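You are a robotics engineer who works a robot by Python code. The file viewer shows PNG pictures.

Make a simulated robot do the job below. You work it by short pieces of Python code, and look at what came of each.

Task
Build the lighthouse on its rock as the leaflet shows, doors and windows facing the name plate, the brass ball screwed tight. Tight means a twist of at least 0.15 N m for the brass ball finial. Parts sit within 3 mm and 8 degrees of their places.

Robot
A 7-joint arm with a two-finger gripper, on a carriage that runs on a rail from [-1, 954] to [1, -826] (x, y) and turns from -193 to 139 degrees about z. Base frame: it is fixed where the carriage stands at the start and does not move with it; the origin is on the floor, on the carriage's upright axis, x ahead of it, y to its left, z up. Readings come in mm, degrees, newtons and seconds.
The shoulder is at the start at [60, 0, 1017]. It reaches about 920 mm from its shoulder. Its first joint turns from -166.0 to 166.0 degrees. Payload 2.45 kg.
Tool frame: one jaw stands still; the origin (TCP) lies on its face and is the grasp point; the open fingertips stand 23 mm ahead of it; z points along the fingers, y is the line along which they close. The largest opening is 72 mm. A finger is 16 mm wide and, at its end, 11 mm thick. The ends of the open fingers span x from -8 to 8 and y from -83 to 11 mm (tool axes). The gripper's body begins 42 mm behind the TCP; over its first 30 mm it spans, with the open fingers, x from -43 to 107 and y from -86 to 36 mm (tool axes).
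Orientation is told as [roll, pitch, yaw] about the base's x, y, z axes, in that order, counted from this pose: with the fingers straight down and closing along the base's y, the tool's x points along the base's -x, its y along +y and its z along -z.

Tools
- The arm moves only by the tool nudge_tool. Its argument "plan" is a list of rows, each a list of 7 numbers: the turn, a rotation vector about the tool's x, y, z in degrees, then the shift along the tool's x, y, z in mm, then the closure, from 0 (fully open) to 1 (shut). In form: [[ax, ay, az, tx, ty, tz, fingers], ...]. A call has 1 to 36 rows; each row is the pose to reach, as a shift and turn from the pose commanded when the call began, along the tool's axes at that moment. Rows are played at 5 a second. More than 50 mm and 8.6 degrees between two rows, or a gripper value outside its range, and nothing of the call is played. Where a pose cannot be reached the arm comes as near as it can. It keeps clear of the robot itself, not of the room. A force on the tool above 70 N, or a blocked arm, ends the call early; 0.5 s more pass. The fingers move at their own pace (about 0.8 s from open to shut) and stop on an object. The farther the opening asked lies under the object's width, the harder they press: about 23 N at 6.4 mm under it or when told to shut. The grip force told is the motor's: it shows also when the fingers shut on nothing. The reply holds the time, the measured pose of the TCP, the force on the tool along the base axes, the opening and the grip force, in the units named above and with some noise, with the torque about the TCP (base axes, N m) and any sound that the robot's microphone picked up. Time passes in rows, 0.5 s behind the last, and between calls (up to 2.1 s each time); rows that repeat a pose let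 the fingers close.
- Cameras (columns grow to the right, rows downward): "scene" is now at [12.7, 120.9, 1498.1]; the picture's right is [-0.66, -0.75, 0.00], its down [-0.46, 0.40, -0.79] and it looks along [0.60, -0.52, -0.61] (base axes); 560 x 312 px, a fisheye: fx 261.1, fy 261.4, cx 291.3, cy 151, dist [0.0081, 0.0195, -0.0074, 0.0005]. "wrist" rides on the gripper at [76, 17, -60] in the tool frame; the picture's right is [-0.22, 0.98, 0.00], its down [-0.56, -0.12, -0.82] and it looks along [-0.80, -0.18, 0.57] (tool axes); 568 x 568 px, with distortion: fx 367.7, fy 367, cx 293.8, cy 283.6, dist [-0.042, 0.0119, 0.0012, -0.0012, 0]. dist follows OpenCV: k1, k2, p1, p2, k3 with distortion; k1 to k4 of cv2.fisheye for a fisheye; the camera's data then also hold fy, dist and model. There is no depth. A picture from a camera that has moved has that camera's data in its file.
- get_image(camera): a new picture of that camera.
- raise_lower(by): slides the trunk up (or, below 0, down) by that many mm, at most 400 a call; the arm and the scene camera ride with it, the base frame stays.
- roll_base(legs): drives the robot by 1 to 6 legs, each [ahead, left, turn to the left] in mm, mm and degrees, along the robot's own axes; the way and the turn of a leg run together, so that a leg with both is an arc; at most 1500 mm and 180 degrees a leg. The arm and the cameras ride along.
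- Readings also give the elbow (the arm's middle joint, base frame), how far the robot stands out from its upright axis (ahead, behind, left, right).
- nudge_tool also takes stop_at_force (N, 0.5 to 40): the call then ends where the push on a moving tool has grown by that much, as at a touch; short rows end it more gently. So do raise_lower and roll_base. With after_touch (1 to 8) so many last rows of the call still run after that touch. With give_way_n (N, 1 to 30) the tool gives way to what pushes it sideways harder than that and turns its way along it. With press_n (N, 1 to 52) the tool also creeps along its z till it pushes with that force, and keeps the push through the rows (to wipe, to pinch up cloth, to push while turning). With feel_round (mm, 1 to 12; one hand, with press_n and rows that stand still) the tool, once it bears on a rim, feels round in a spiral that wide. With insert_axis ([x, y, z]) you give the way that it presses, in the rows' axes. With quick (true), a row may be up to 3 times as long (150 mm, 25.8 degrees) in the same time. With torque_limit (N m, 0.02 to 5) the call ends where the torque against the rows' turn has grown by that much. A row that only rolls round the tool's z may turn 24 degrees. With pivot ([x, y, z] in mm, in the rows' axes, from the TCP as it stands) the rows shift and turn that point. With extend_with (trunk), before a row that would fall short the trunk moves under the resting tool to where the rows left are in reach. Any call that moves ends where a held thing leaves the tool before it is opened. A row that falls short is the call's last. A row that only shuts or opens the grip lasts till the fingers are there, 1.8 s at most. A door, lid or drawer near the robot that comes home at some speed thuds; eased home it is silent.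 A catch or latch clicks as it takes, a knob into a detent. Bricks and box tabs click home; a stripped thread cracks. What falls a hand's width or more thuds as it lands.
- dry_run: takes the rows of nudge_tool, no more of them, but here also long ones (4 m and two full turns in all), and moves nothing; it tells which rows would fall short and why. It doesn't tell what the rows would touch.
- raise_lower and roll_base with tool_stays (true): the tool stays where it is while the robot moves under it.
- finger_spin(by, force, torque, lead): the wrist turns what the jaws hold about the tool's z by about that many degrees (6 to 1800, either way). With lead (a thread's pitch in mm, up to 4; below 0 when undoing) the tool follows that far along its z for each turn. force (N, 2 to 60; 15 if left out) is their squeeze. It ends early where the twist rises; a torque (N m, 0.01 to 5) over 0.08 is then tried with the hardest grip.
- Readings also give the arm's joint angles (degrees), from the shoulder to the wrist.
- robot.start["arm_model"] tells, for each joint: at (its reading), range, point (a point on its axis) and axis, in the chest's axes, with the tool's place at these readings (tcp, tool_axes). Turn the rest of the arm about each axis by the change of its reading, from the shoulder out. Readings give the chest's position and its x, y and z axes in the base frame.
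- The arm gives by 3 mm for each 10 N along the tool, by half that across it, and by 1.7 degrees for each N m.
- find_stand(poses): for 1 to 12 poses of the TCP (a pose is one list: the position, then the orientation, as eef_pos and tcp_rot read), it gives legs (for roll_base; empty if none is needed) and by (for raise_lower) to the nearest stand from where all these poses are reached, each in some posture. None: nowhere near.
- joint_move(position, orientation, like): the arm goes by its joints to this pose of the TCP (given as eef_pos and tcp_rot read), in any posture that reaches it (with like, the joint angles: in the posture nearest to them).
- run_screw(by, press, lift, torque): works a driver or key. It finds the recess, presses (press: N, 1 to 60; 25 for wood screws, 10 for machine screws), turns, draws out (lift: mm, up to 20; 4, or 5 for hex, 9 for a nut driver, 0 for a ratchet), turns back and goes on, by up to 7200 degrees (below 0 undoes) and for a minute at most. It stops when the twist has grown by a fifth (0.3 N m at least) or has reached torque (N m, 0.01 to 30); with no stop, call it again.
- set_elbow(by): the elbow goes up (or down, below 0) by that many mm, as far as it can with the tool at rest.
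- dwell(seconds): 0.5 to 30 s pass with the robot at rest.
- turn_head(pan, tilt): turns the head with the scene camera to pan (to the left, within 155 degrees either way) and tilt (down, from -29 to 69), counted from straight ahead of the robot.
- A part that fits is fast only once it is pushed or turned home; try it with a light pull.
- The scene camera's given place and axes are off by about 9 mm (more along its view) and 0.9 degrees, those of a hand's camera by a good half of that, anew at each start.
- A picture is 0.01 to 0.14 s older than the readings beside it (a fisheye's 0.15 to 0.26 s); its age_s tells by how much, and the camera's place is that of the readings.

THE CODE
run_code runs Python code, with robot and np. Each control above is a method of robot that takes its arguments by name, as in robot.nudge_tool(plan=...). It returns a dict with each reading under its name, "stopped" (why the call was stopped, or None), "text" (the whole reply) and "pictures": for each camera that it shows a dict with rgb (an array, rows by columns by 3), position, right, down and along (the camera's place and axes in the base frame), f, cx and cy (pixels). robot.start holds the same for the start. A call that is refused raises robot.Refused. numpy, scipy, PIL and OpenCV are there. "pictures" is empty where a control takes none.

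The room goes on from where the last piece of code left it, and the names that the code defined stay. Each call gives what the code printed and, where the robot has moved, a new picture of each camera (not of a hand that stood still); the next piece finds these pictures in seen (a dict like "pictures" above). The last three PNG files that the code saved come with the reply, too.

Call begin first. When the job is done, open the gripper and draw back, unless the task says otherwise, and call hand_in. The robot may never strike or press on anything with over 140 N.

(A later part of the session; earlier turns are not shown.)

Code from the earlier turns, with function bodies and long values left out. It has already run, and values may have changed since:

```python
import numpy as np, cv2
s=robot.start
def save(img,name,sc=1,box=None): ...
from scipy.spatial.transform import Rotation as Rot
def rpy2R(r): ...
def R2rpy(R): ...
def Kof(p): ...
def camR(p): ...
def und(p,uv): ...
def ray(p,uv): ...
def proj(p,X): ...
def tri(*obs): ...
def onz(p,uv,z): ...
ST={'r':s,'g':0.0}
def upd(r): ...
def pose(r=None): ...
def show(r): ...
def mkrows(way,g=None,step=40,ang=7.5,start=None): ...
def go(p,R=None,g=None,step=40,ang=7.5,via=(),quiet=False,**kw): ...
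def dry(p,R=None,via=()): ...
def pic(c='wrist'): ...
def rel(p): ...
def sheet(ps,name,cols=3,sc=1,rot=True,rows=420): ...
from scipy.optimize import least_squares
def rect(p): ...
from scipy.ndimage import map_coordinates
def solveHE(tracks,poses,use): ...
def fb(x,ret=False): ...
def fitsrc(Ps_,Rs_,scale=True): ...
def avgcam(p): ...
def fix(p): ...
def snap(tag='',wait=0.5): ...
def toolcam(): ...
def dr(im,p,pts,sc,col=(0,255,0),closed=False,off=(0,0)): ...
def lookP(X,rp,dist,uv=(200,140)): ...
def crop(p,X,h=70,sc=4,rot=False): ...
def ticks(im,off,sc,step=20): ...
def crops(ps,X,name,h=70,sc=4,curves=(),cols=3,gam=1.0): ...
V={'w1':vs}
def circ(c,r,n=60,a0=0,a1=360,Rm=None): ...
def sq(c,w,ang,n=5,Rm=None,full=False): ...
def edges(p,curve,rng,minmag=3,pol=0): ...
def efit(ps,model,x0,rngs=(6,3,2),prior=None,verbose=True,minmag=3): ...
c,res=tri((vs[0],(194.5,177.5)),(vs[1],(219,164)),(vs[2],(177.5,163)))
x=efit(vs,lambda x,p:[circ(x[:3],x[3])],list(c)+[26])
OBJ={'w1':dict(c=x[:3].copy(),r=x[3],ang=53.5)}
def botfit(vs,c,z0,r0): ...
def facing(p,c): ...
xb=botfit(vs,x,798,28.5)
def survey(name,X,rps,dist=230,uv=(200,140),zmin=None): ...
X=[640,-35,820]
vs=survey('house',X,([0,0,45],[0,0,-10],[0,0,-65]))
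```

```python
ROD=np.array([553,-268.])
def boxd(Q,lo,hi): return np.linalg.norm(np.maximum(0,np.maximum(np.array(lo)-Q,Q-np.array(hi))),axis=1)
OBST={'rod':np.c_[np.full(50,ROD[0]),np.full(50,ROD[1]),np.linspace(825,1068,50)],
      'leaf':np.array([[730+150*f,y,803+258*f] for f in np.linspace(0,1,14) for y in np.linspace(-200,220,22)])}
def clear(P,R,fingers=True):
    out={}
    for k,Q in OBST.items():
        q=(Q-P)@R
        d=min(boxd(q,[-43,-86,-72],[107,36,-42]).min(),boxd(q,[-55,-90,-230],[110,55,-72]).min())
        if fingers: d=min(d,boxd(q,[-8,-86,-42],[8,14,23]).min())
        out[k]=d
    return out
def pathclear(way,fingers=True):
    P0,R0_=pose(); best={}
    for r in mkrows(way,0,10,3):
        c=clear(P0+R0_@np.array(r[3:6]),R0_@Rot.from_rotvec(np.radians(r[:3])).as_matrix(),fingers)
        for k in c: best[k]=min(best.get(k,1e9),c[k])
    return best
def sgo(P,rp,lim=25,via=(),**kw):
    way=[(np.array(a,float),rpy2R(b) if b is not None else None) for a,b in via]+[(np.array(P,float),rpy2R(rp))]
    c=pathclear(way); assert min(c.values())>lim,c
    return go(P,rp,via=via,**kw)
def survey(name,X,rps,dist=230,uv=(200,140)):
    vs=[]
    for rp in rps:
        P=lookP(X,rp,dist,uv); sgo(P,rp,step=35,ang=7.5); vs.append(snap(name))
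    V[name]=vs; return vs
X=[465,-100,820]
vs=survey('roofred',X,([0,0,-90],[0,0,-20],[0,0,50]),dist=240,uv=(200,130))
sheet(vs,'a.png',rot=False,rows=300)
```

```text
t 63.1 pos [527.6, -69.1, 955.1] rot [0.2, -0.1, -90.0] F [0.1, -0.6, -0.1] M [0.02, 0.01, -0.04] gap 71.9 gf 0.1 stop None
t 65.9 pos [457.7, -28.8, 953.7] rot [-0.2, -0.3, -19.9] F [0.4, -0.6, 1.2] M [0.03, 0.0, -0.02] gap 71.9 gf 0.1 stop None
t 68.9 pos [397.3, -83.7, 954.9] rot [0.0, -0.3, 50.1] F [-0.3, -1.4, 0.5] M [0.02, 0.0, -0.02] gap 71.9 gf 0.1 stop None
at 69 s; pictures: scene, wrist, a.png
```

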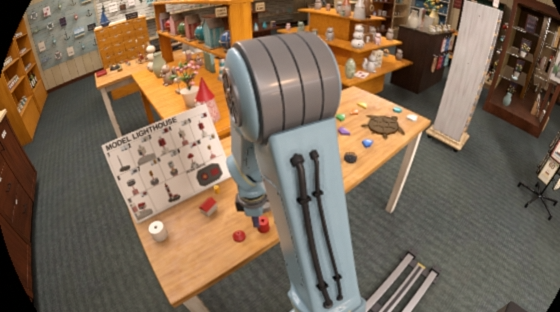

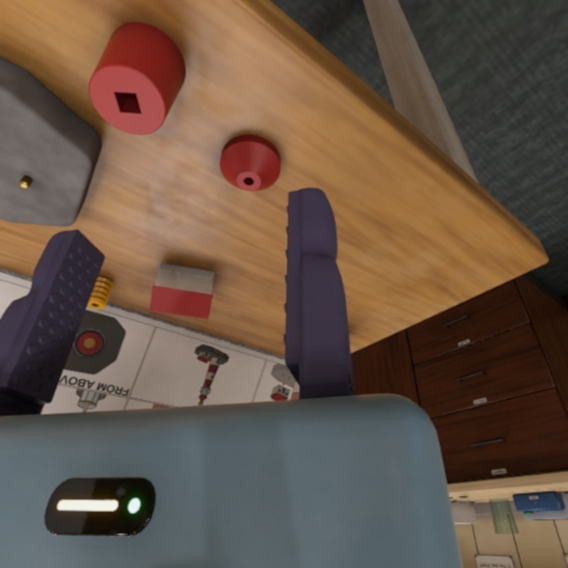

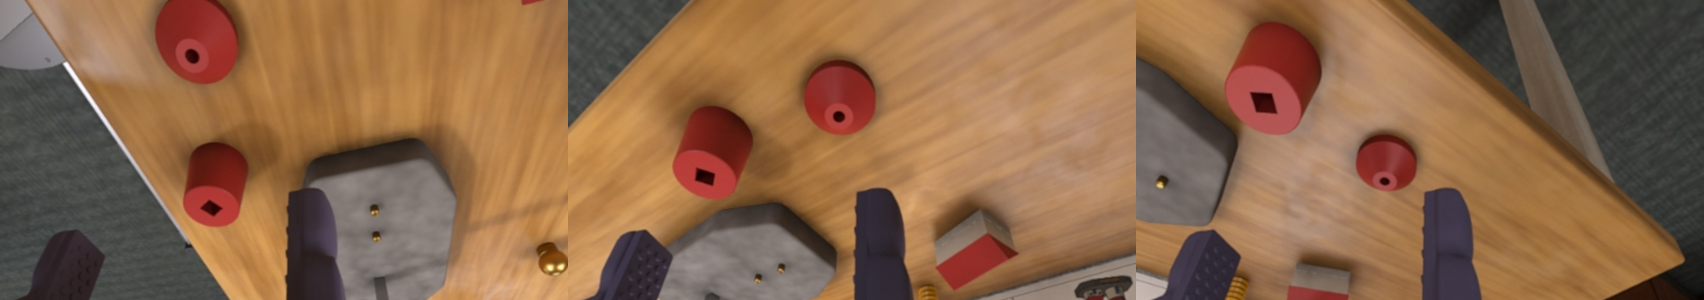

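```python
def drumfit(vs,uvs,r0,ang0=None):
    c,res=tri(*zip(vs,uvs));print('tri',c,res)
    x=efit(vs,lambda x,p:[circ(x[:3],x[3])],list(c)+[r0],rngs=(6,3,2))
    best=None
    for a in range(0,90,6):
        sc_=0
        for p in vs:
            for cu in sq(x[:3],10.4,a):
                q,n,ok=edges(p,cu,3); sc_+=np.where(ok,np.minimum(np.linalg.norm(q-proj(p,cu),axis=1),3),3).sum()
        if best is None or sc_<best[0]: best=(sc_,a)
    h=[efit([p],lambda y,p:sq([y[0],y[1],x[2]],y[2],y[3]),[x[0],x[1],10.4,best[1]],rngs=(3,2),verbose=False) for p in vs]
    print(np.array(h)); return x,np.mean(h,0)
x,h=drumfit(vs,[(211,207),(137.5,177),(128,102.5)],17.5)
xb=botfit(vs,x,801,20.5)
OBJ['rA']=dict(c=x[:3].copy(),r=x[3],ang=h[3])
crops(vs,x[:3]-[0,0,20],'a.png',curves=[circ(x[:3],x[3]),circ([x[0],x[1],xb[0]],xb[1])])
c,res=tri(*zip(vs,[(192.5,56),(271,117),(249,181)]));print(c,res)
x=efit(vs,lambda x,p:[circ(x[:3],x[3]),circ(x[:3],x[4])],list(c)+[7,3.2],rngs=(3,2))
xb=botfit(vs,x,801,20.5)
OBJ['roof']=dict(c=x[:3].copy(),r=xb[1])
crops(vs,x[:3]-[0,0,10],'b.png',h=50,sc=5,curves=[circ(x[:3],x[3]),circ([x[0],x[1],xb[0]],xb[1])])
```

```text
tri [ 458.87 -139.31  842.08] [0.44 0.43 0.72]
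fit [ 458.54 -139.37  841.84   18.01] med 0.37 n 176
[[ 458.37 -140.73   10.3    32.11]
 [ 458.9  -139.88   10.23   32.72]
 [ 458.44 -139.14   10.39   32.6 ]]
fit [801.54  20.95] med 0.41 n 90
[480.05 -58.33 822.47] [0.91 0.39 1.  ]
fit [479.92 -58.3  822.43   8.03   3.27] med 0.36 n 357
fit [799.07  20.29] med 0.24 n 70
at 69 s; pictures: a.png, b.png
```

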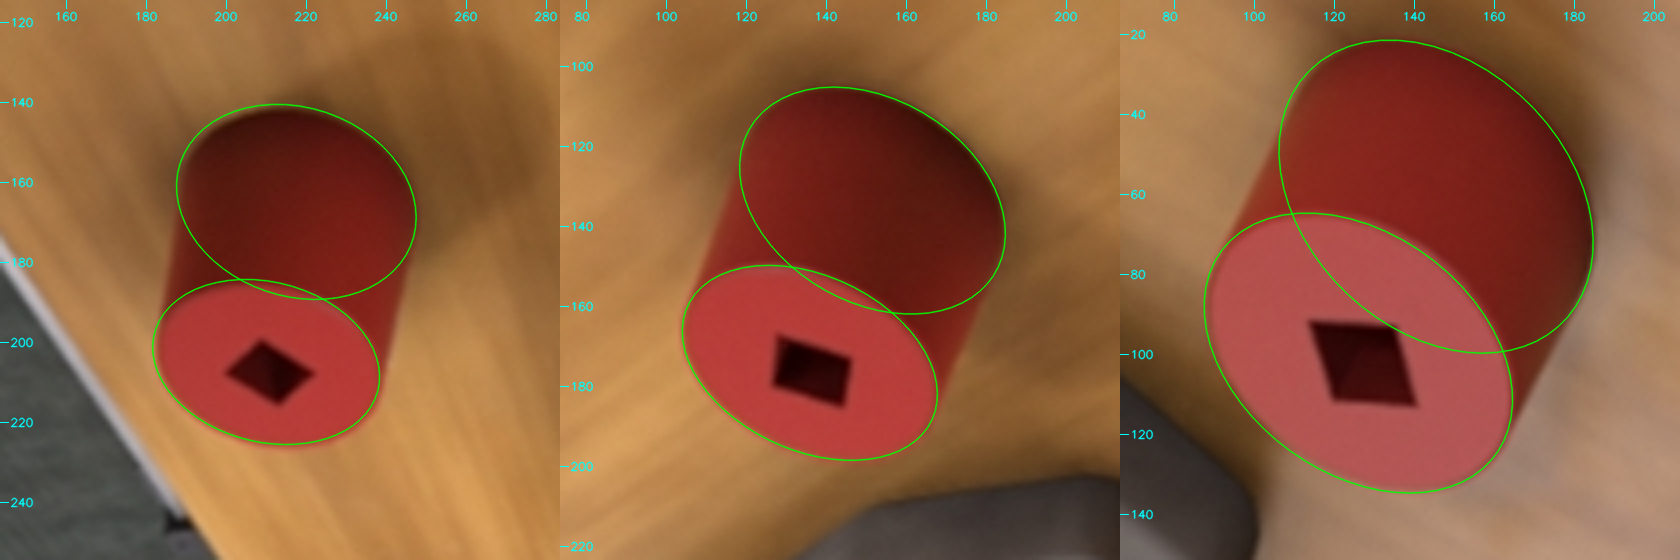

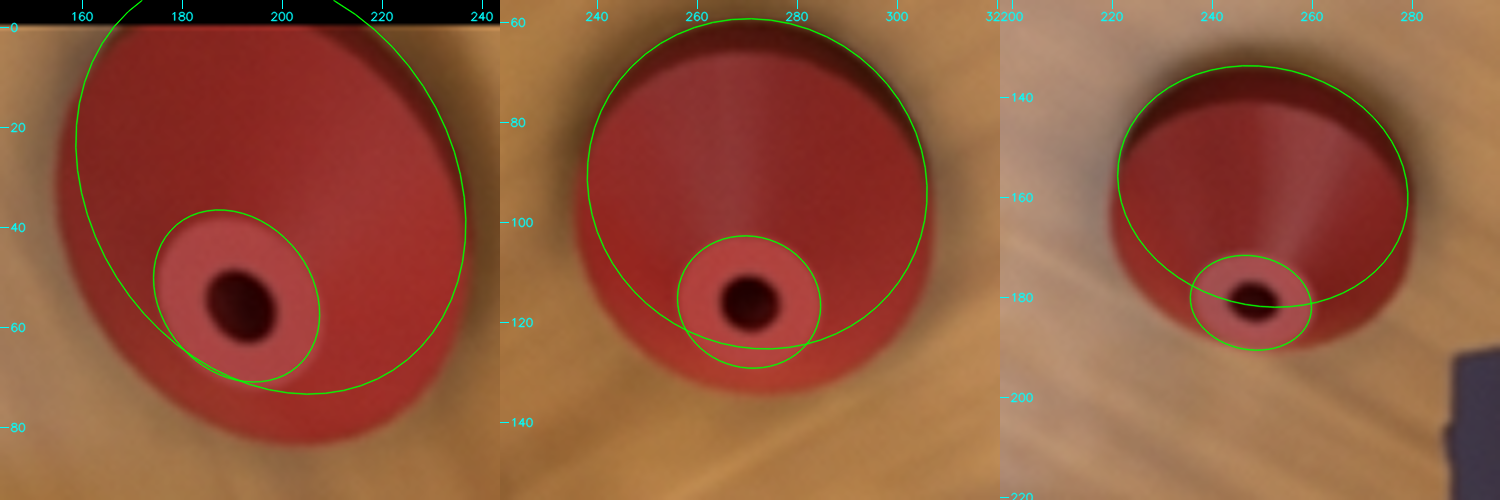

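```python
sgo([400,-60,1130],[0,0,0])
r=upd(robot.roll_base(legs=[[0,-480,0]])); print(r['text'])
X=[675,-440,825]
vs=survey('w2',X,([0,0,0],[0,0,45],[0,0,100]))
sheet(vs,'a.png',rot=False,rows=400)
```

```text
t 71.2 pos [401.1, -59.5, 1130.9] rot [-0.1, 0.0, -0.3] F [0.1, -0.1, 0.9] M [0.04, 0.01, 0.0] gap 71.9 gf 0.1 stop None
time: 74.2
eef_pos: [401.4, -535.6, 1129.9]
tcp_rot: [0.0, 0.0, 0.0]
ft_force: [0.8, -0.5, -0.3]
moment: [-0.02, 0.03, 0.0]
finger_gap: 71.9
grasp_force: 0.0
joint angles: [-2.5, 0.0, -12.6, 116.6, -20.9, 74.6, -30.8]
elbow: [96.7, -480.6, 1423.2]
trunk travel left (down, up): [-500.0, 90.0]
robot x, y, heading: [3.0, -476.7, 0.1]
stands out: [462.0, 228.0, 1638.0, 562.0]
chest position: [-0.1, -473.8, 1017.9]
chest axes: [[1.0, 0.0016, 0.0], [-0.0016, 1.0, 0.0001], [0.0, -0.0001, 1.0]]
head pan, tilt: [-41.2, 37.6]
t 76.7 pos [643.8, -378.6, 949.1] rot [-0.1, 0.0, 0.0] F [-0.7, -0.8, 0.4] M [0.02, -0.01, 0.01] gap 71.9 gf 0.0 stop None
t 79.0 pos [610.5, -418.8, 948.7] rot [-0.1, -0.2, 44.9] F [-0.1, -0.1, -0.4] M [0.03, -0.02, 0.03] gap 71.9 gf 0.0 stop None
t 81.4 pos [620.3, -480.0, 948.1] rot [0.0, 0.1, 100.5] F [-1.2, -0.1, 0.8] M [0.05, 0.0, 0.02] gap 71.9 gf 0.0 stop None
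at 82 s; pictures: scene, wrist, a.png
```

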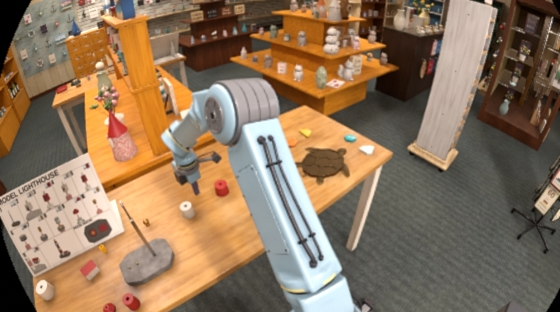

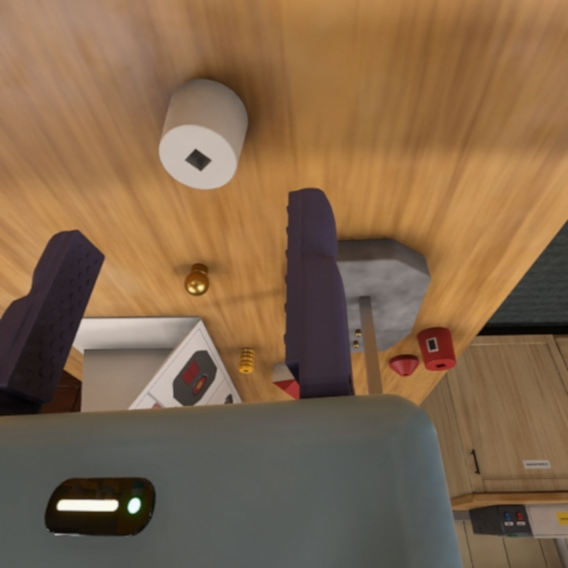

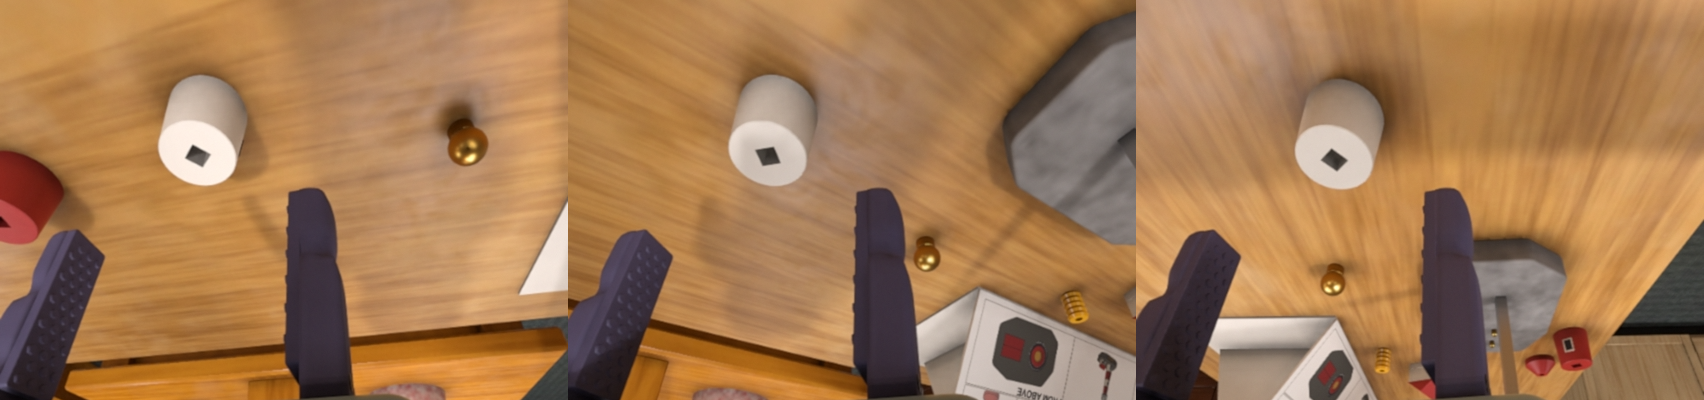

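```python
x,h=drumfit(vs,[(198,156),(200,156),(198.5,160)],21)
xb=botfit(vs,x,800,23.5)
OBJ['w2']=dict(c=x[:3].copy(),r=x[3],ang=h[3])
print('ball',tri((vs[0],(467,145)),(vs[1],(358.5,258)),(vs[2],(197,283))))
X=[680,-620,825]
vs=survey('r2',X,([0,0,60],[0,0,-10],[0,0,-80]),dist=240)
sheet(vs,'a.png',rot=False,rows=400)
```

```text
tri [ 673.2  -438.31  842.09] [0.15 0.37 0.36]
fit [ 672.82 -438.61  841.88   20.73] med 0.17 n 180
[[ 673.16 -438.88   10.39   41.44]
 [ 673.09 -438.4    10.43   41.8 ]
 [ 673.96 -438.1    10.43   41.64]]
fit [801.07  23.42] med 0.25 n 86
ball (array([ 717.16, -287.36,  818.07]), array([0.85, 0.41, 0.59]))
t 83.6 pos [605.6, -618.8, 959.1] rot [0.0, -0.3, 59.7] F [0.1, -0.5, -0.1] M [0.02, 0.0, 0.01] gap 71.9 gf 0.0 stop None
t 86.5 pos [657.0, -550.0, 953.6] rot [0.0, -0.2, -10.0] F [-0.3, -0.4, -0.4] M [-0.01, -0.02, -0.01] gap 71.9 gf 0.1 stop None
t 89.5 pos [738.7, -572.5, 957.2] rot [-0.7, -0.1, -80.1] F [0.4, 0.7, -0.3] M [0.01, -0.02, 0.0] gap 71.9 gf 0.0 stop None
at 90 s; pictures: scene, wrist, a.png
```

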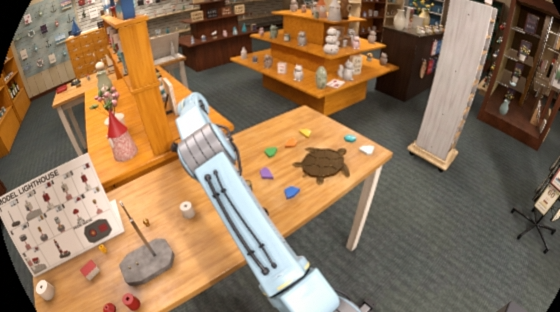

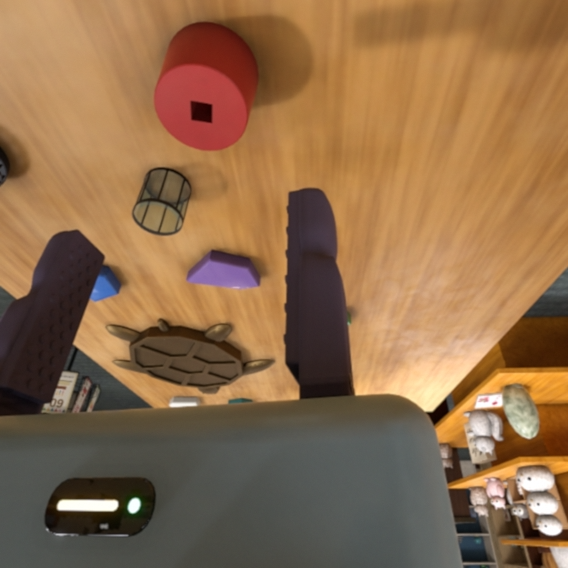

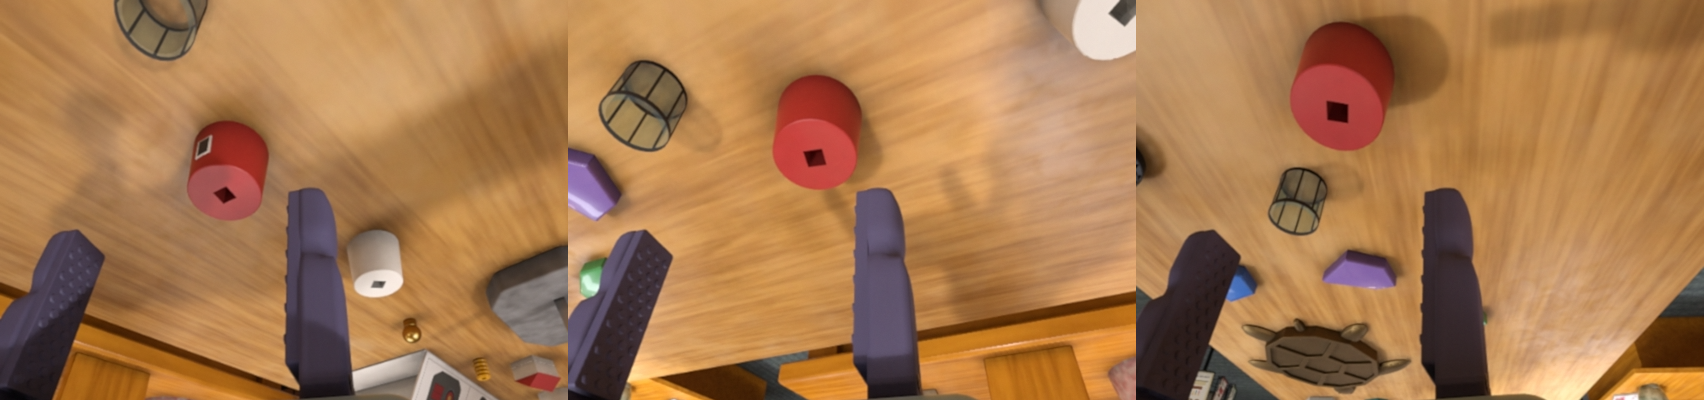

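```python
x,h=drumfit(vs,[(224.5,194),(246.5,157.5),(202,112)],23.5)
xb=botfit(vs,x,800,26)
OBJ['r2']=dict(c=x[:3].copy(),r=x[3],ang=h[3])
print('window',onz(vs[0],(204,146),822)-x[:3])
c,res=tri((vs[1],(66,121)),(vs[2],(157,217)));print(c,res)
crops(vs[1:],c-[0,0,14],'b.png',h=60,sc=5)
X=[510,-635,810]
vs=survey('gal',X,([0,0,-60],[0,0,0],[0,0,60]),dist=200)
crops(vs,X,'a.png')
```

```text
tri [ 690.19 -591.87  841.78] [0.24 0.62 0.45]
fit [ 689.82 -591.78  842.1    23.35] med 0.42 n 178
[[ 690.65 -591.94   10.26   76.8 ]
 [ 689.96 -591.11   10.39   76.37]
 [ 689.65 -592.02   10.43   76.95]]
fit [801.4   26.19] med 0.35 n 90
window [ -5.52 -23.98 -20.1 ]
[ 635.88 -672.71  834.49] [0.38 0.38]
t 91.7 pos [544.8, -593.2, 906.7] rot [0.6, -0.4, -60.3] F [0.1, -0.4, -0.1] M [-0.01, 0.01, -0.01] gap 71.9 gf 0.0 stop None
t 94.4 pos [493.6, -586.8, 908.9] rot [-0.4, 0.0, 0.0] F [-0.3, 0.5, 0.6] M [-0.01, 0.0, 0.02] gap 71.9 gf 0.0 stop None
t 97.2 pos [459.3, -624.4, 912.0] rot [0.2, 0.1, 60.1] F [-0.2, -1.0, 0.3] M [0.02, 0.01, 0.02] gap 71.9 gf 0.0 stop None
at 98 s; pictures: scene, wrist, b.png, a.png
```

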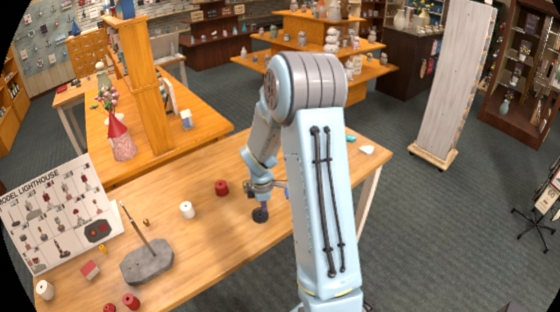

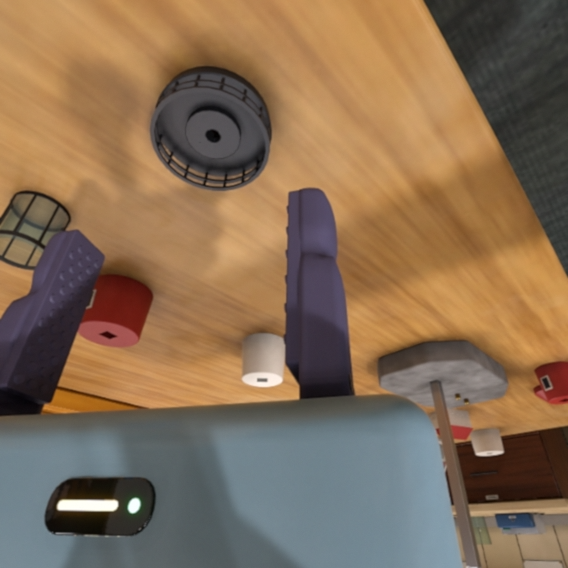

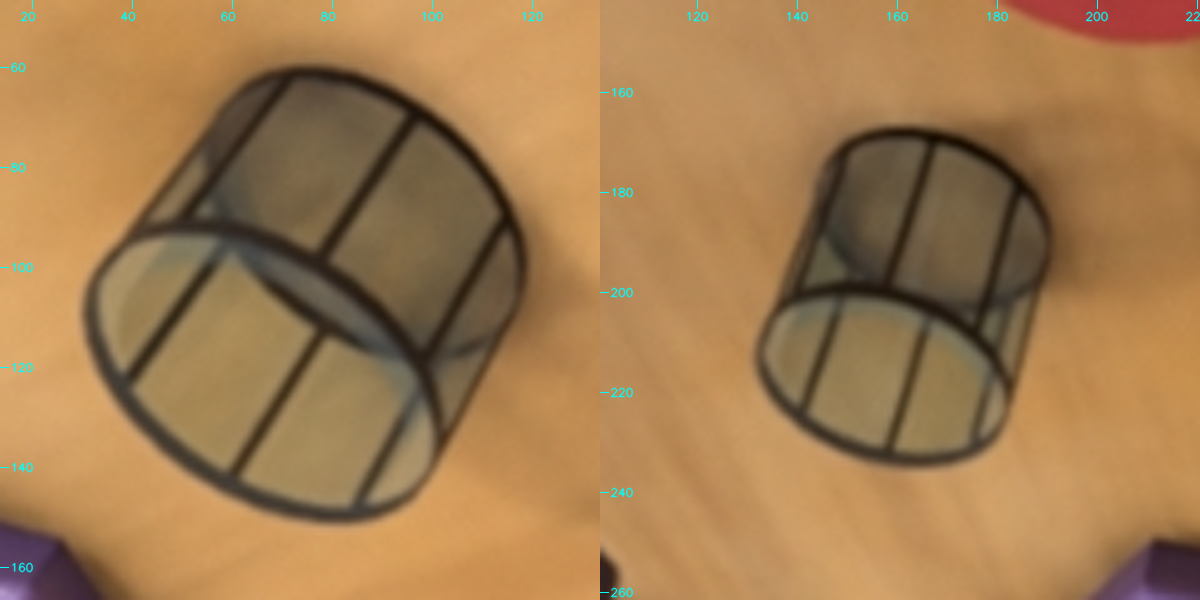

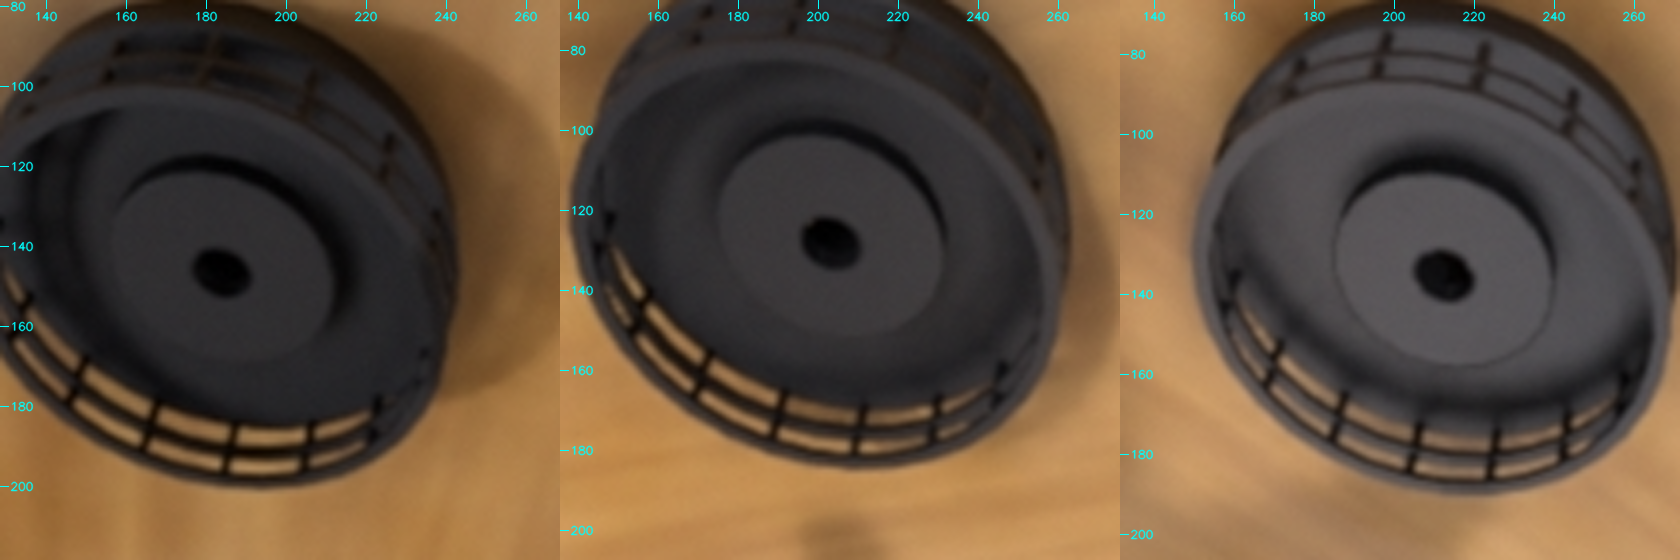

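```python
c,res=tri(*zip(vs,[(183.7,146.7),(203,128),(212.5,135.5)]));print(c,res)
x=efit(vs,lambda x,p:[circ(x[:3],x[3]),circ(x[:3],x[4],30,facing(p,c)-60,facing(p,c)+60)],list(c)+[3.3,13.3],rngs=(3,2))
xt=efit(vs,lambda y,p:[circ([x[0],x[1],y[0]],y[1],40,facing(p,c)+85,facing(p,c)+275)],[820,28],rngs=(5,3,2))
xb=botfit(vs,x,800,28)
OBJ['gal']=dict(c=x[:3].copy(),r=xt[1],zt=xt[0])
crops(vs,x[:3],'a.png',curves=[circ(x[:3],x[4]),circ([x[0],x[1],xt[0]],xt[1]),circ([x[0],x[1],xb[0]],xb[1])],gam=0.6)
vl=V['r2'][1:]
xl=efit(vl,lambda x,p:[circ(x[:3],x[3],40,facing(p,x)+85,facing(p,x)+275),circ([x[0],x[1],800.5],x[3],30,facing(p,x)-75,facing(p,x)+75)],[635.9,-672.7,834.5,18],rngs=(3,1.5))
OBJ['lan']=dict(c=xl[:3].copy(),r=xl[3])
X=[553,-250,825]
vs=survey('rock',X,([0,-10,90],[0,-10,135]),dist=300,uv=(200,150))
sheet(vs,'b.png',rot=False,rows=420,cols=2,sc=1.5)
```

```text
[ 502.99 -633.07  813.1 ] [0.12 0.48 0.55]
fit [ 503.04 -632.91  813.34    3.37   13.3 ] med 0.34 n 270
fit [821.15  27.64] med 0.29 n 119
fit [801.92  27.64] med 0.42 n 90
fit [ 636.73 -672.28  836.     17.19] med 0.34 n 140
t 99.9 pos [463.1, -348.0, 987.4] rot [-0.3, -10.0, 90.1] F [0.7, 0.2, -0.1] M [0.02, 0.0, -0.03] gap 71.9 gf 0.0 stop None
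t 102.3 pos [562.6, -383.1, 985.0] rot [0.1, -10.2, 135.3] F [-0.1, -0.7, -0.8] M [-0.03, -0.01, 0.01] gap 71.9 gf 0.0 stop None
at 103 s; pictures: scene, wrist, a.png, b.png
```

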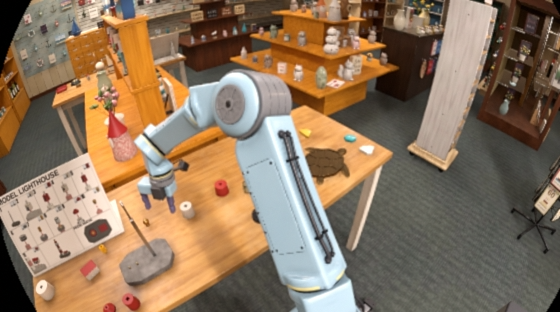

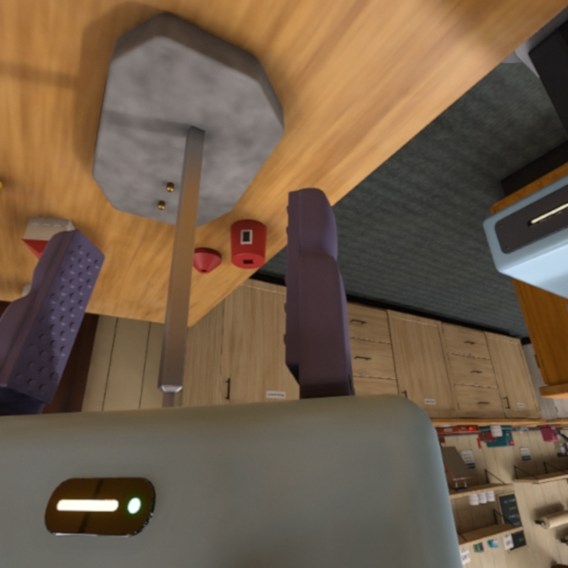

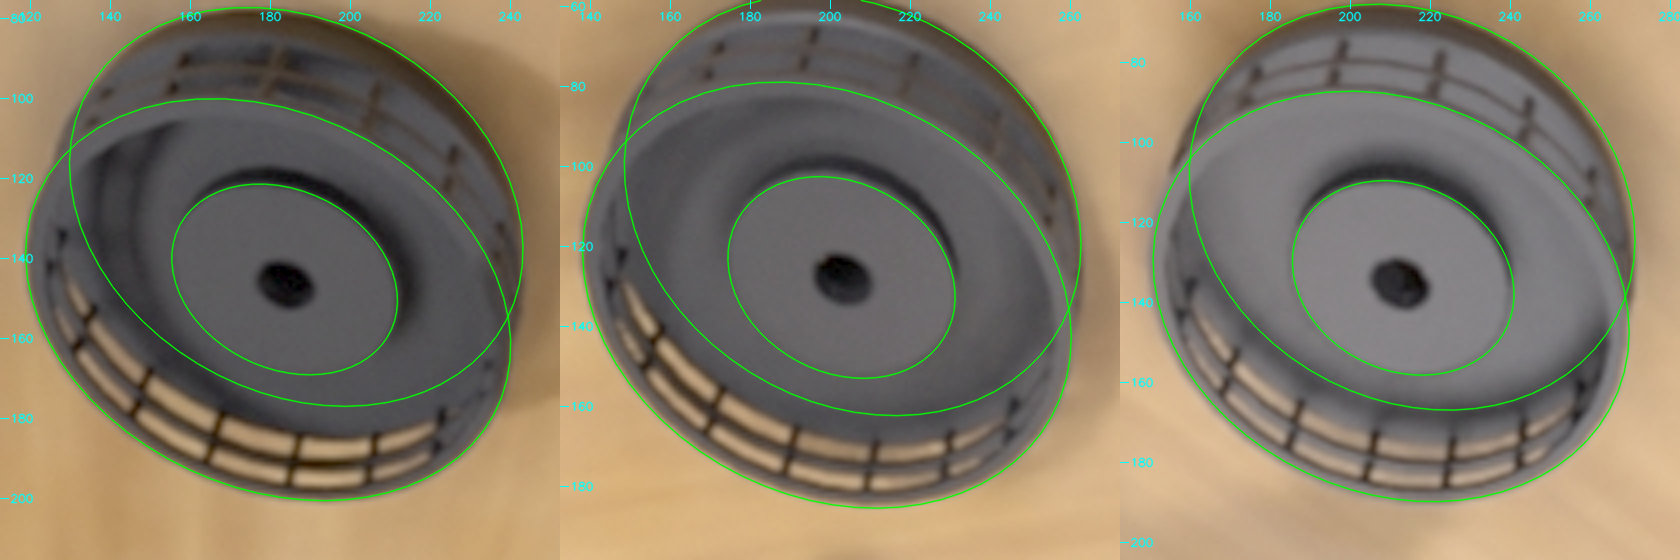

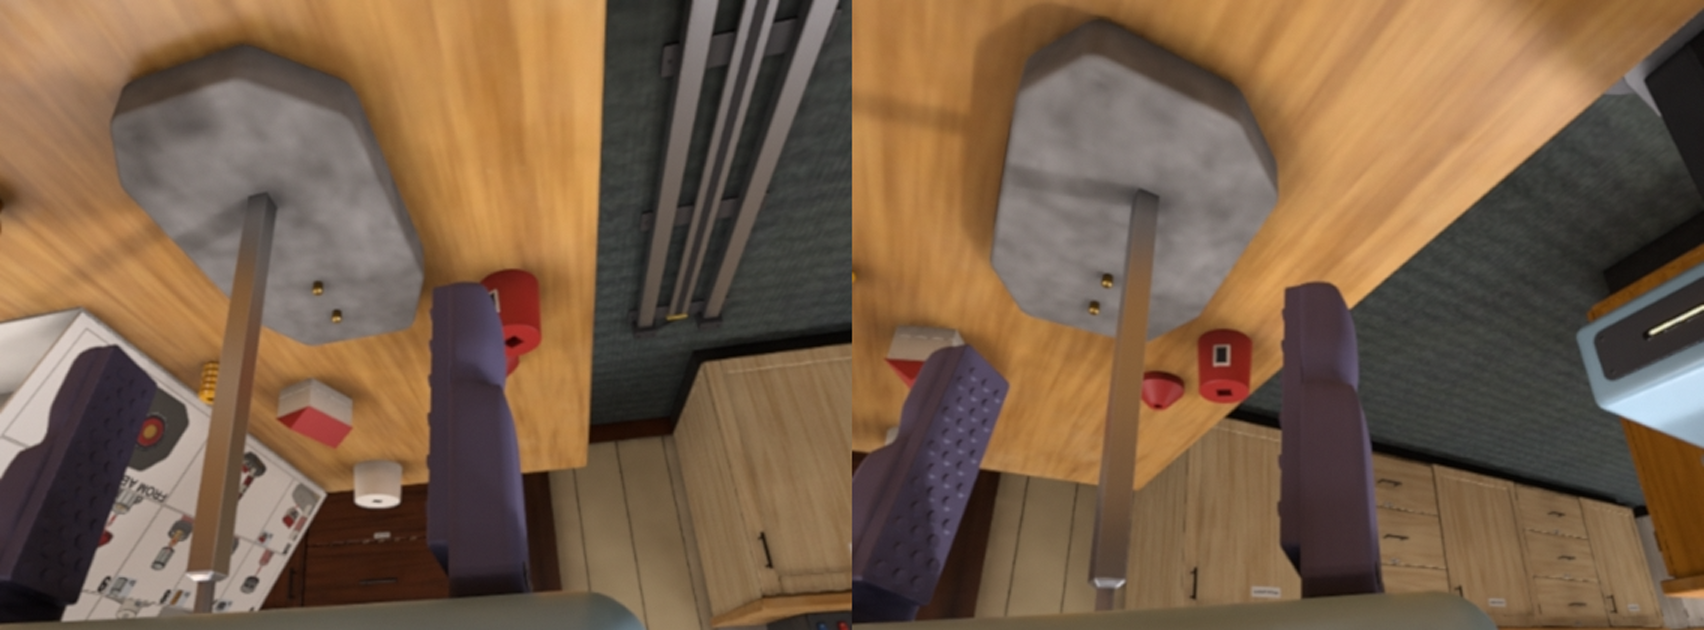

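```python
vs=V['rock']+V['roofred'][:2]
c1,r1=tri((vs[0],(212,192.5)),(vs[1],(170,188)),(vs[2],(374.5,237)),(vs[3],(190,279)));print(c1,r1)
c2,r2=tri((vs[0],(224,211.5)),(vs[1],(161.5,206)),(vs[2],(374,211)),(vs[3],(213,269)));print(c2,r2)
print(np.degrees(np.arctan2(*(c2-c1)[[1,0]]))-90,np.linalg.norm(c2-c1))
print(tri((vs[0],(136,385)),(vs[1],(171,389))))
crops(vs,(c1+c2)/2,'a.png',h=35,sc=6,cols=4)
# views of the rod top
vs2=[]
for rp in ([0,-15,120],[0,-15,75],[0,-15,30]):
    P=lookP([565,-272,1030],rp,215,(200,190)); print(P); sgo(P,rp); vs2.append(snap('rodtop'))
V['rodtop']=vs2
crops(vs2,[565,-272,1030],'b.png',h=90,sc=3)
```

```text
[ 561.79 -204.86  830.72] [0.14 0.28 0.53 0.74]
[ 561.97 -177.23  831.  ] [0.2  0.67 0.33 0.44]
-0.37902312165110175 27.639359402610694
(array([ 562.15, -270.33, 1001.91]), array([0.2, 0.2]))
[ 544.25 -360.28 1110.83]
t 104.1 pos [544.7, -359.6, 1110.6] rot [-0.4, -14.8, 120.1] F [-0.4, -0.3, -0.2] M [0.01, 0.01, 0.01] gap 71.9 gf 0.1 stop None
[ 487.9  -319.75 1110.83]
t 106.4 pos [487.6, -318.1, 1109.3] rot [-0.2, -15.0, 74.9] F [0.7, 0.3, -0.3] M [0.01, -0.03, 0.0] gap 71.9 gf 0.1 stop None
[ 476.72 -251.25 1110.83]
t 108.6 pos [476.4, -251.6, 1111.8] rot [0.0, -15.1, 29.8] F [-0.2, 0.4, -0.9] M [0.04, 0.01, -0.01] gap 71.9 gf 0.2 stop None
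at 109 s; pictures: scene, wrist, a.png, b.png
```

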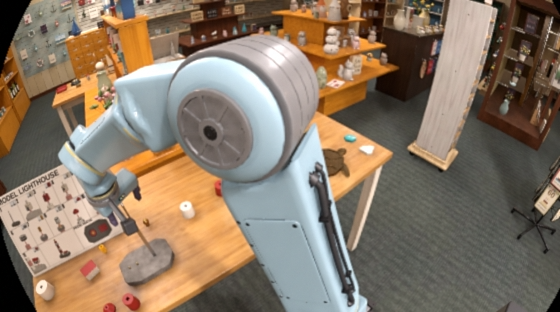

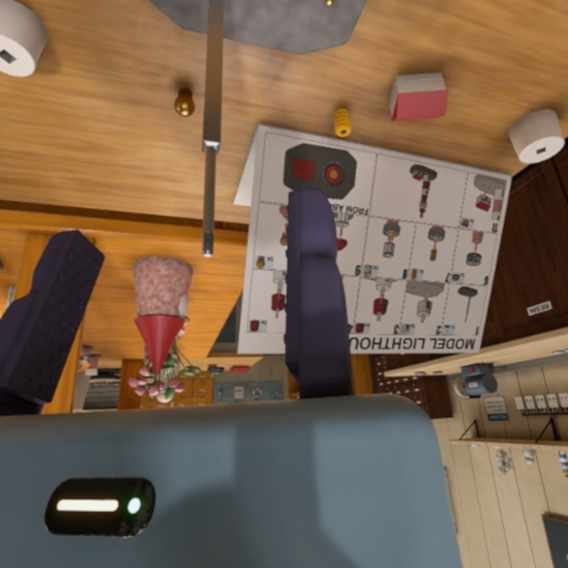

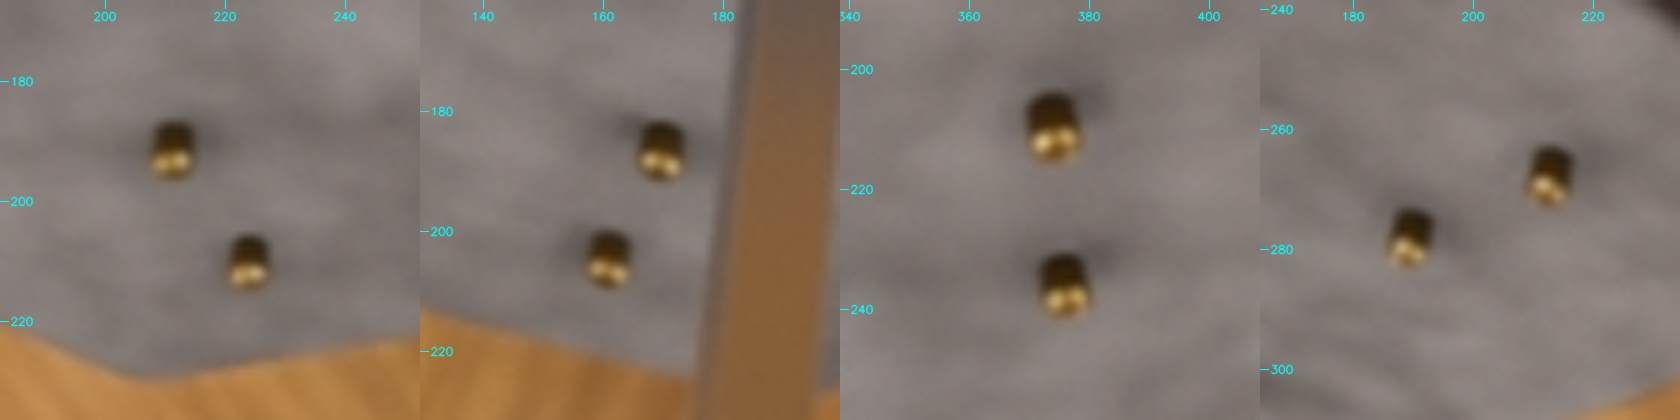

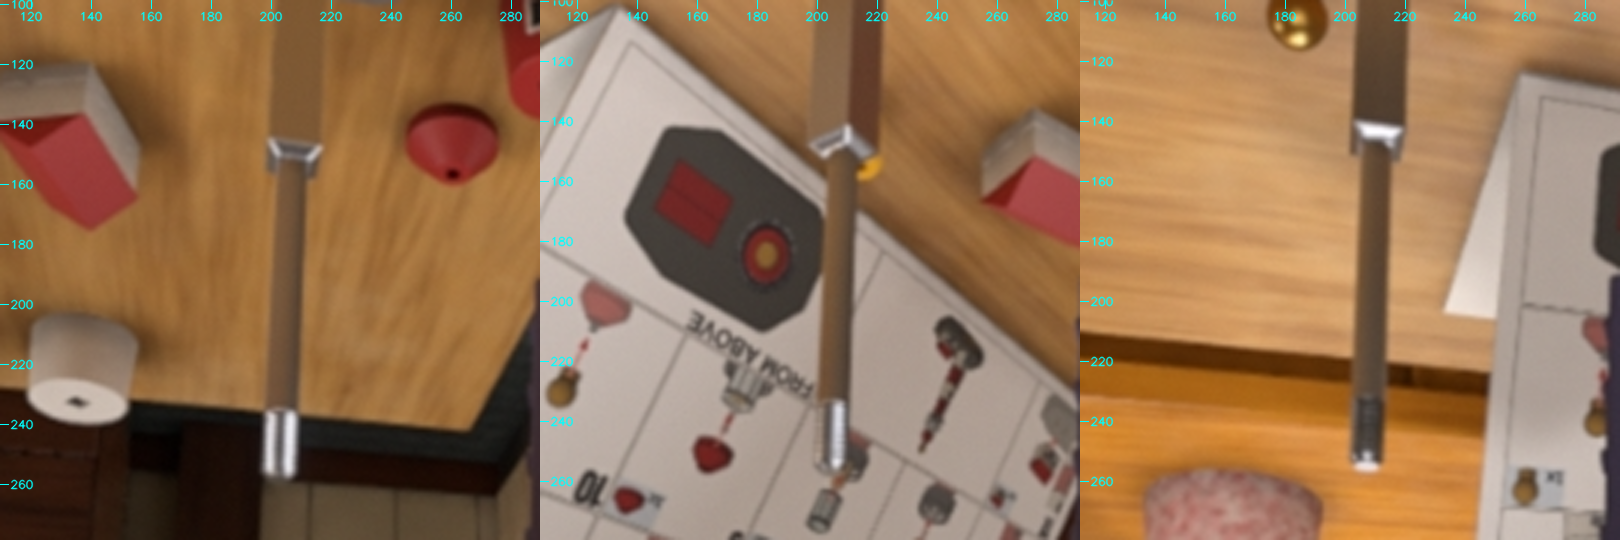

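```python
def vline(xy,z0,z1,n=20): return np.c_[np.full(n,xy[0]),np.full(n,xy[1]),np.linspace(z0,z1,n)]
def sil_cyl(p,c,r,z0,z1,n=20):
    a=np.radians(facing(p,c)); t=np.array([-np.sin(a),np.cos(a)])
    return [vline(np.array(c[:2])+s_*r*t,z0,z1,n) for s_ in(-1,1)]
def sil_sq(p,c,w,ang,z0,z1,n=20):
    a=np.radians(ang+45+90*np.arange(4)); cs=np.array(c[:2])+w/2**.5*np.c_[np.cos(a),np.sin(a)]
    d=cs-p['position'][:2]; d0=np.array(c[:2])-p['position'][:2]; t=np.arctan2(d0[0]*d[:,1]-d0[1]*d[:,0],d@d0)
    return [vline(cs[i],z0,z1,n) for i in (t.argmin(),t.argmax())]
vs2=V['rodtop']
print(tri(*zip(vs2,[(202.5,256),(205,254),(207,255)])))
print(tri(*zip(vs2,[(203,235),(205,233.5),(207.5,231.5)])))
x=efit(vs2,lambda x,p:sil_cyl(p,x,x[2],1010,1050)+sil_sq(p,x,x[3],x[4],930,995),[562,-270.5,2.9,9.8,0],rngs=(3,2,1.5))
x=efit(V['rock'],lambda x,p:sil_sq(p,x,x[2],0,840,990),[562,-270.5,9.8],rngs=(3,2,1.5))
for p in vs2+V['rock']:
    y=efit([p],lambda x,p:sil_sq(p,[x[0],x[1]],x[2],0,900,990),[562,-270.5,9.8],rngs=(3,2,1.5),prior=lambda y:0.5*(y[:2]-[562,-270.5]))
crops(V['rock'],[562,-270.5,825],'a.png',h=40,sc=7,curves=sq([562,-270.5,825],9.8,0,full=True))
```

```text
(array([ 562.01, -268.87, 1069.1 ]), array([0.23, 1.04, 1.18]))
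(array([ 562.2 , -268.86, 1056.48]), array([0.1 , 0.37, 0.28]))
fit [ 561.94 -268.71    2.83    9.63    0.72] med 0.13 n 239
fit [ 562.52 -268.23    9.76] med 0.14 n 77
fit [ 562.1  -270.49    9.5 ] med 0.12 n 42
fit [ 560.55 -270.15    9.53] med 0.05 n 42
fit [ 561.98 -268.71    9.56] med 0.08 n 42
fit [ 561.23 -270.17    9.67] med 0.14 n 40
fit [ 563.09 -270.4     9.68] med 0.12 n 41
at 109 s; pictures: a.png
```

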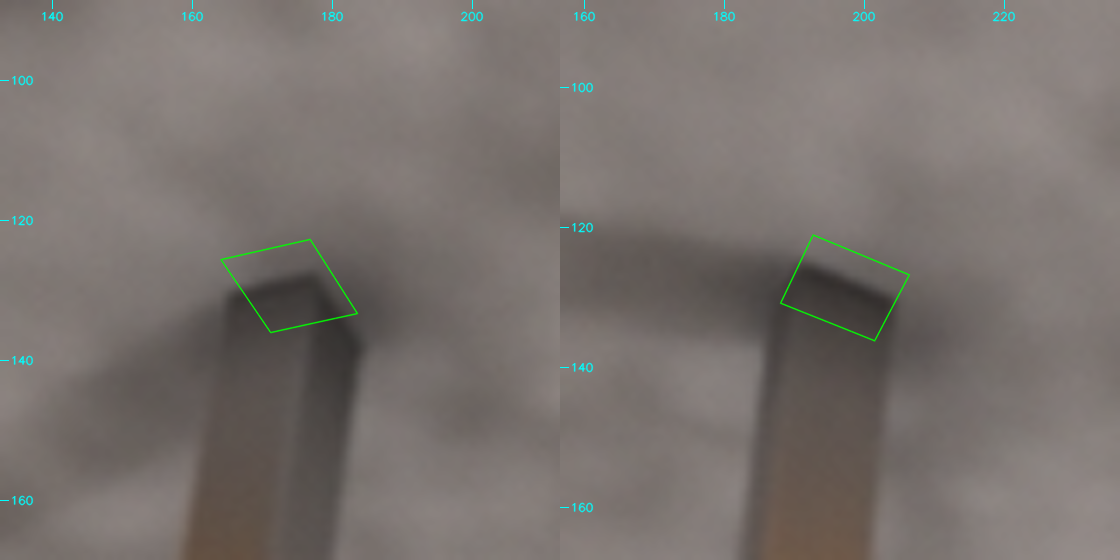

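```python
ROD=np.array([562.0,-268.6]); OBST['rod']=vline(ROD,825,1070,50)
AM=s['arm_model'];Q0=np.array(AM['at']);PT=np.array(AM['point']);AX=np.array(AM['axis']);RG=np.array(AM['range'])
TA=np.array(AM['tool_axes']).T
def fk(q):
    Rr=np.eye(3);t=np.zeros(3);pts=[]
    for i in range(7):
        pts.append(Rr@PT[i]+t)
        Ri=Rot.from_rotvec(AX[i]/np.linalg.norm(AX[i])*np.radians(q[i]-Q0[i])).as_matrix()
        t=Rr@(PT[i]-Ri@PT[i])+t;Rr=Rr@Ri
    return Rr@np.array(AM['tcp'])+t,Rr@TA,np.array(pts)
def ik(P,R,chest,q0,w=0.02):
    def f(q):
        p,Rr,_=fk(q); return np.r_[p+chest-P,3*np.degrees(Rot.from_matrix(Rr@R.T).as_rotvec()),w*(q-q0)]
    r=least_squares(f,np.clip(q0,RG[:,0]+1,RG[:,1]-1),bounds=(RG[:,0],RG[:,1])); return r.x,np.linalg.norm(r.fun[:6])
r=ST['r'];print(fk(r['joint angles'])[0]+r['chest position'],r['eef_pos'],r['joint angles'])
Rs_=rpy2R([0,74,180]);print(Rs_)
for yb in (-295,-100,-480):
  for q0 in ([0,10,0,120,0,-40,150],[0,10,0,120,0,-40,-150],[0,10,0,120,150,40,0],[0,10,0,120,-150,40,0]):
    out=[]
    for z in (1110,980,858):
        q,e=ik(np.array([552,-295,z]),Rs_,np.array([0,yb,1017.]),np.array(q0,float)); out.append((np.round(q).astype(int).tolist(),round(e,1)))
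    print(yb,out)
```

```text
[ 475.61 -252.36 1111.81] [476.4, -251.8, 1111.6] [-7.1, 12.8, 24.7, 106.5, -22.0, 54.8, -9.5]
[[ 0.28 -0.    0.96]
 [-0.   -1.   -0.  ]
 [ 0.96  0.   -0.28]]
-295 [([48, 16, 55, 137, 26, -49, 172], np.float64(0.0)), ([39, 41, 48, 142, 33, -82, 172], np.float64(0.0)), ([36, 65, 42, 139, 30, -103, 172], np.float64(0.0))]
-295 [([-3, 10, -4, 137, 12, -47, -166], np.float64(0.0)), ([-3, 31, -4, 142, 22, -79, -156], np.float64(0.0)), ([1, 53, 1, 139, 32, -103, -149], np.float64(0.0))]
-295 [([-17, 10, -18, 137, 164, 48, -7], np.float64(0.1)), ([-5, 31, -6, 142, 156, 79, -19], np.float64(0.0)), ([-8, 53, -9, 139, 148, 103, -25], np.float64(0.0))]
-295 [([65, 39, 87, 137, -164, 63, -74], np.float64(0.2)), ([56, 57, 80, 138, -164, 75, -90], np.float64(40.7)), ([-69, 118, -69, 134, -164, 73, 73], np.float64(67.5))]
-100 [([84, 31, 68, 127, -11, -32, 172], np.float64(0.0)), ([68, 43, 46, 132, -8, -56, 172], np.float64(0.0)), ([59, 60, 34, 129, -9, -72, 172], np.float64(0.0))]
-100 [([23, 16, -10, 127, -32, -55, -136], np.float64(0.0)), ([27, 34, -6, 132, -14, -75, -148], np.float64(0.0)), ([30, 53, -1, 129, -4, -91, -153], np.float64(0.0))]
-100 [([24, 16, -9, 127, 119, 54, 14], np.float64(0.0)), ([27, 34, -5, 132, 124, 75, -10], np.float64(0.0)), ([29, 53, -3, 129, 122, 92, -26], np.float64(0.0))]
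-100 [([90, 53, 89, 127, -164, 34, -82], np.float64(0.1)), ([83, 108, 106, 132, -164, 69, -150], np.float64(2.4)), ([90, 118, 93, 127, -164, 54, -154], np.float64(18.1))]
-480 [([-23, 15, 9, 128, 59, -54, 167], np.float64(0.0)), ([11, 47, 54, 133, 66, -100, 172], np.float64(0.1)), ([16, 78, 59, 130, 60, -126, 172], np.float64(0.1))]
-480 [([-73, 22, -52, 128, 40, -39, -172], np.float64(0.1)), ([-33, 33, -4, 133, 53, -72, -166], np.float64(0.0)), ([-34, 53, -5, 130, 56, -89, -149], np.float64(0.0))]
-480 [([-89, 42, -82, 128, 164, 32, 42], np.float64(0.0)), ([-82, 65, -74, 133, 164, 51, 53], np.float64(0.1)), ([5, 65, 44, 130, 164, 116, -73], np.float64(0.1))]
-480 [([-26, 15, 5, 128, -150, 53, -41], np.float64(0.0)), ([-32, 33, -1, 133, -164, 71, -28], np.float64(5.1)), ([-60, 60, -33, 129, -164, 69, 5], np.float64(14.2))]
at 109 s; pictures: none, as the robot has not moved
```

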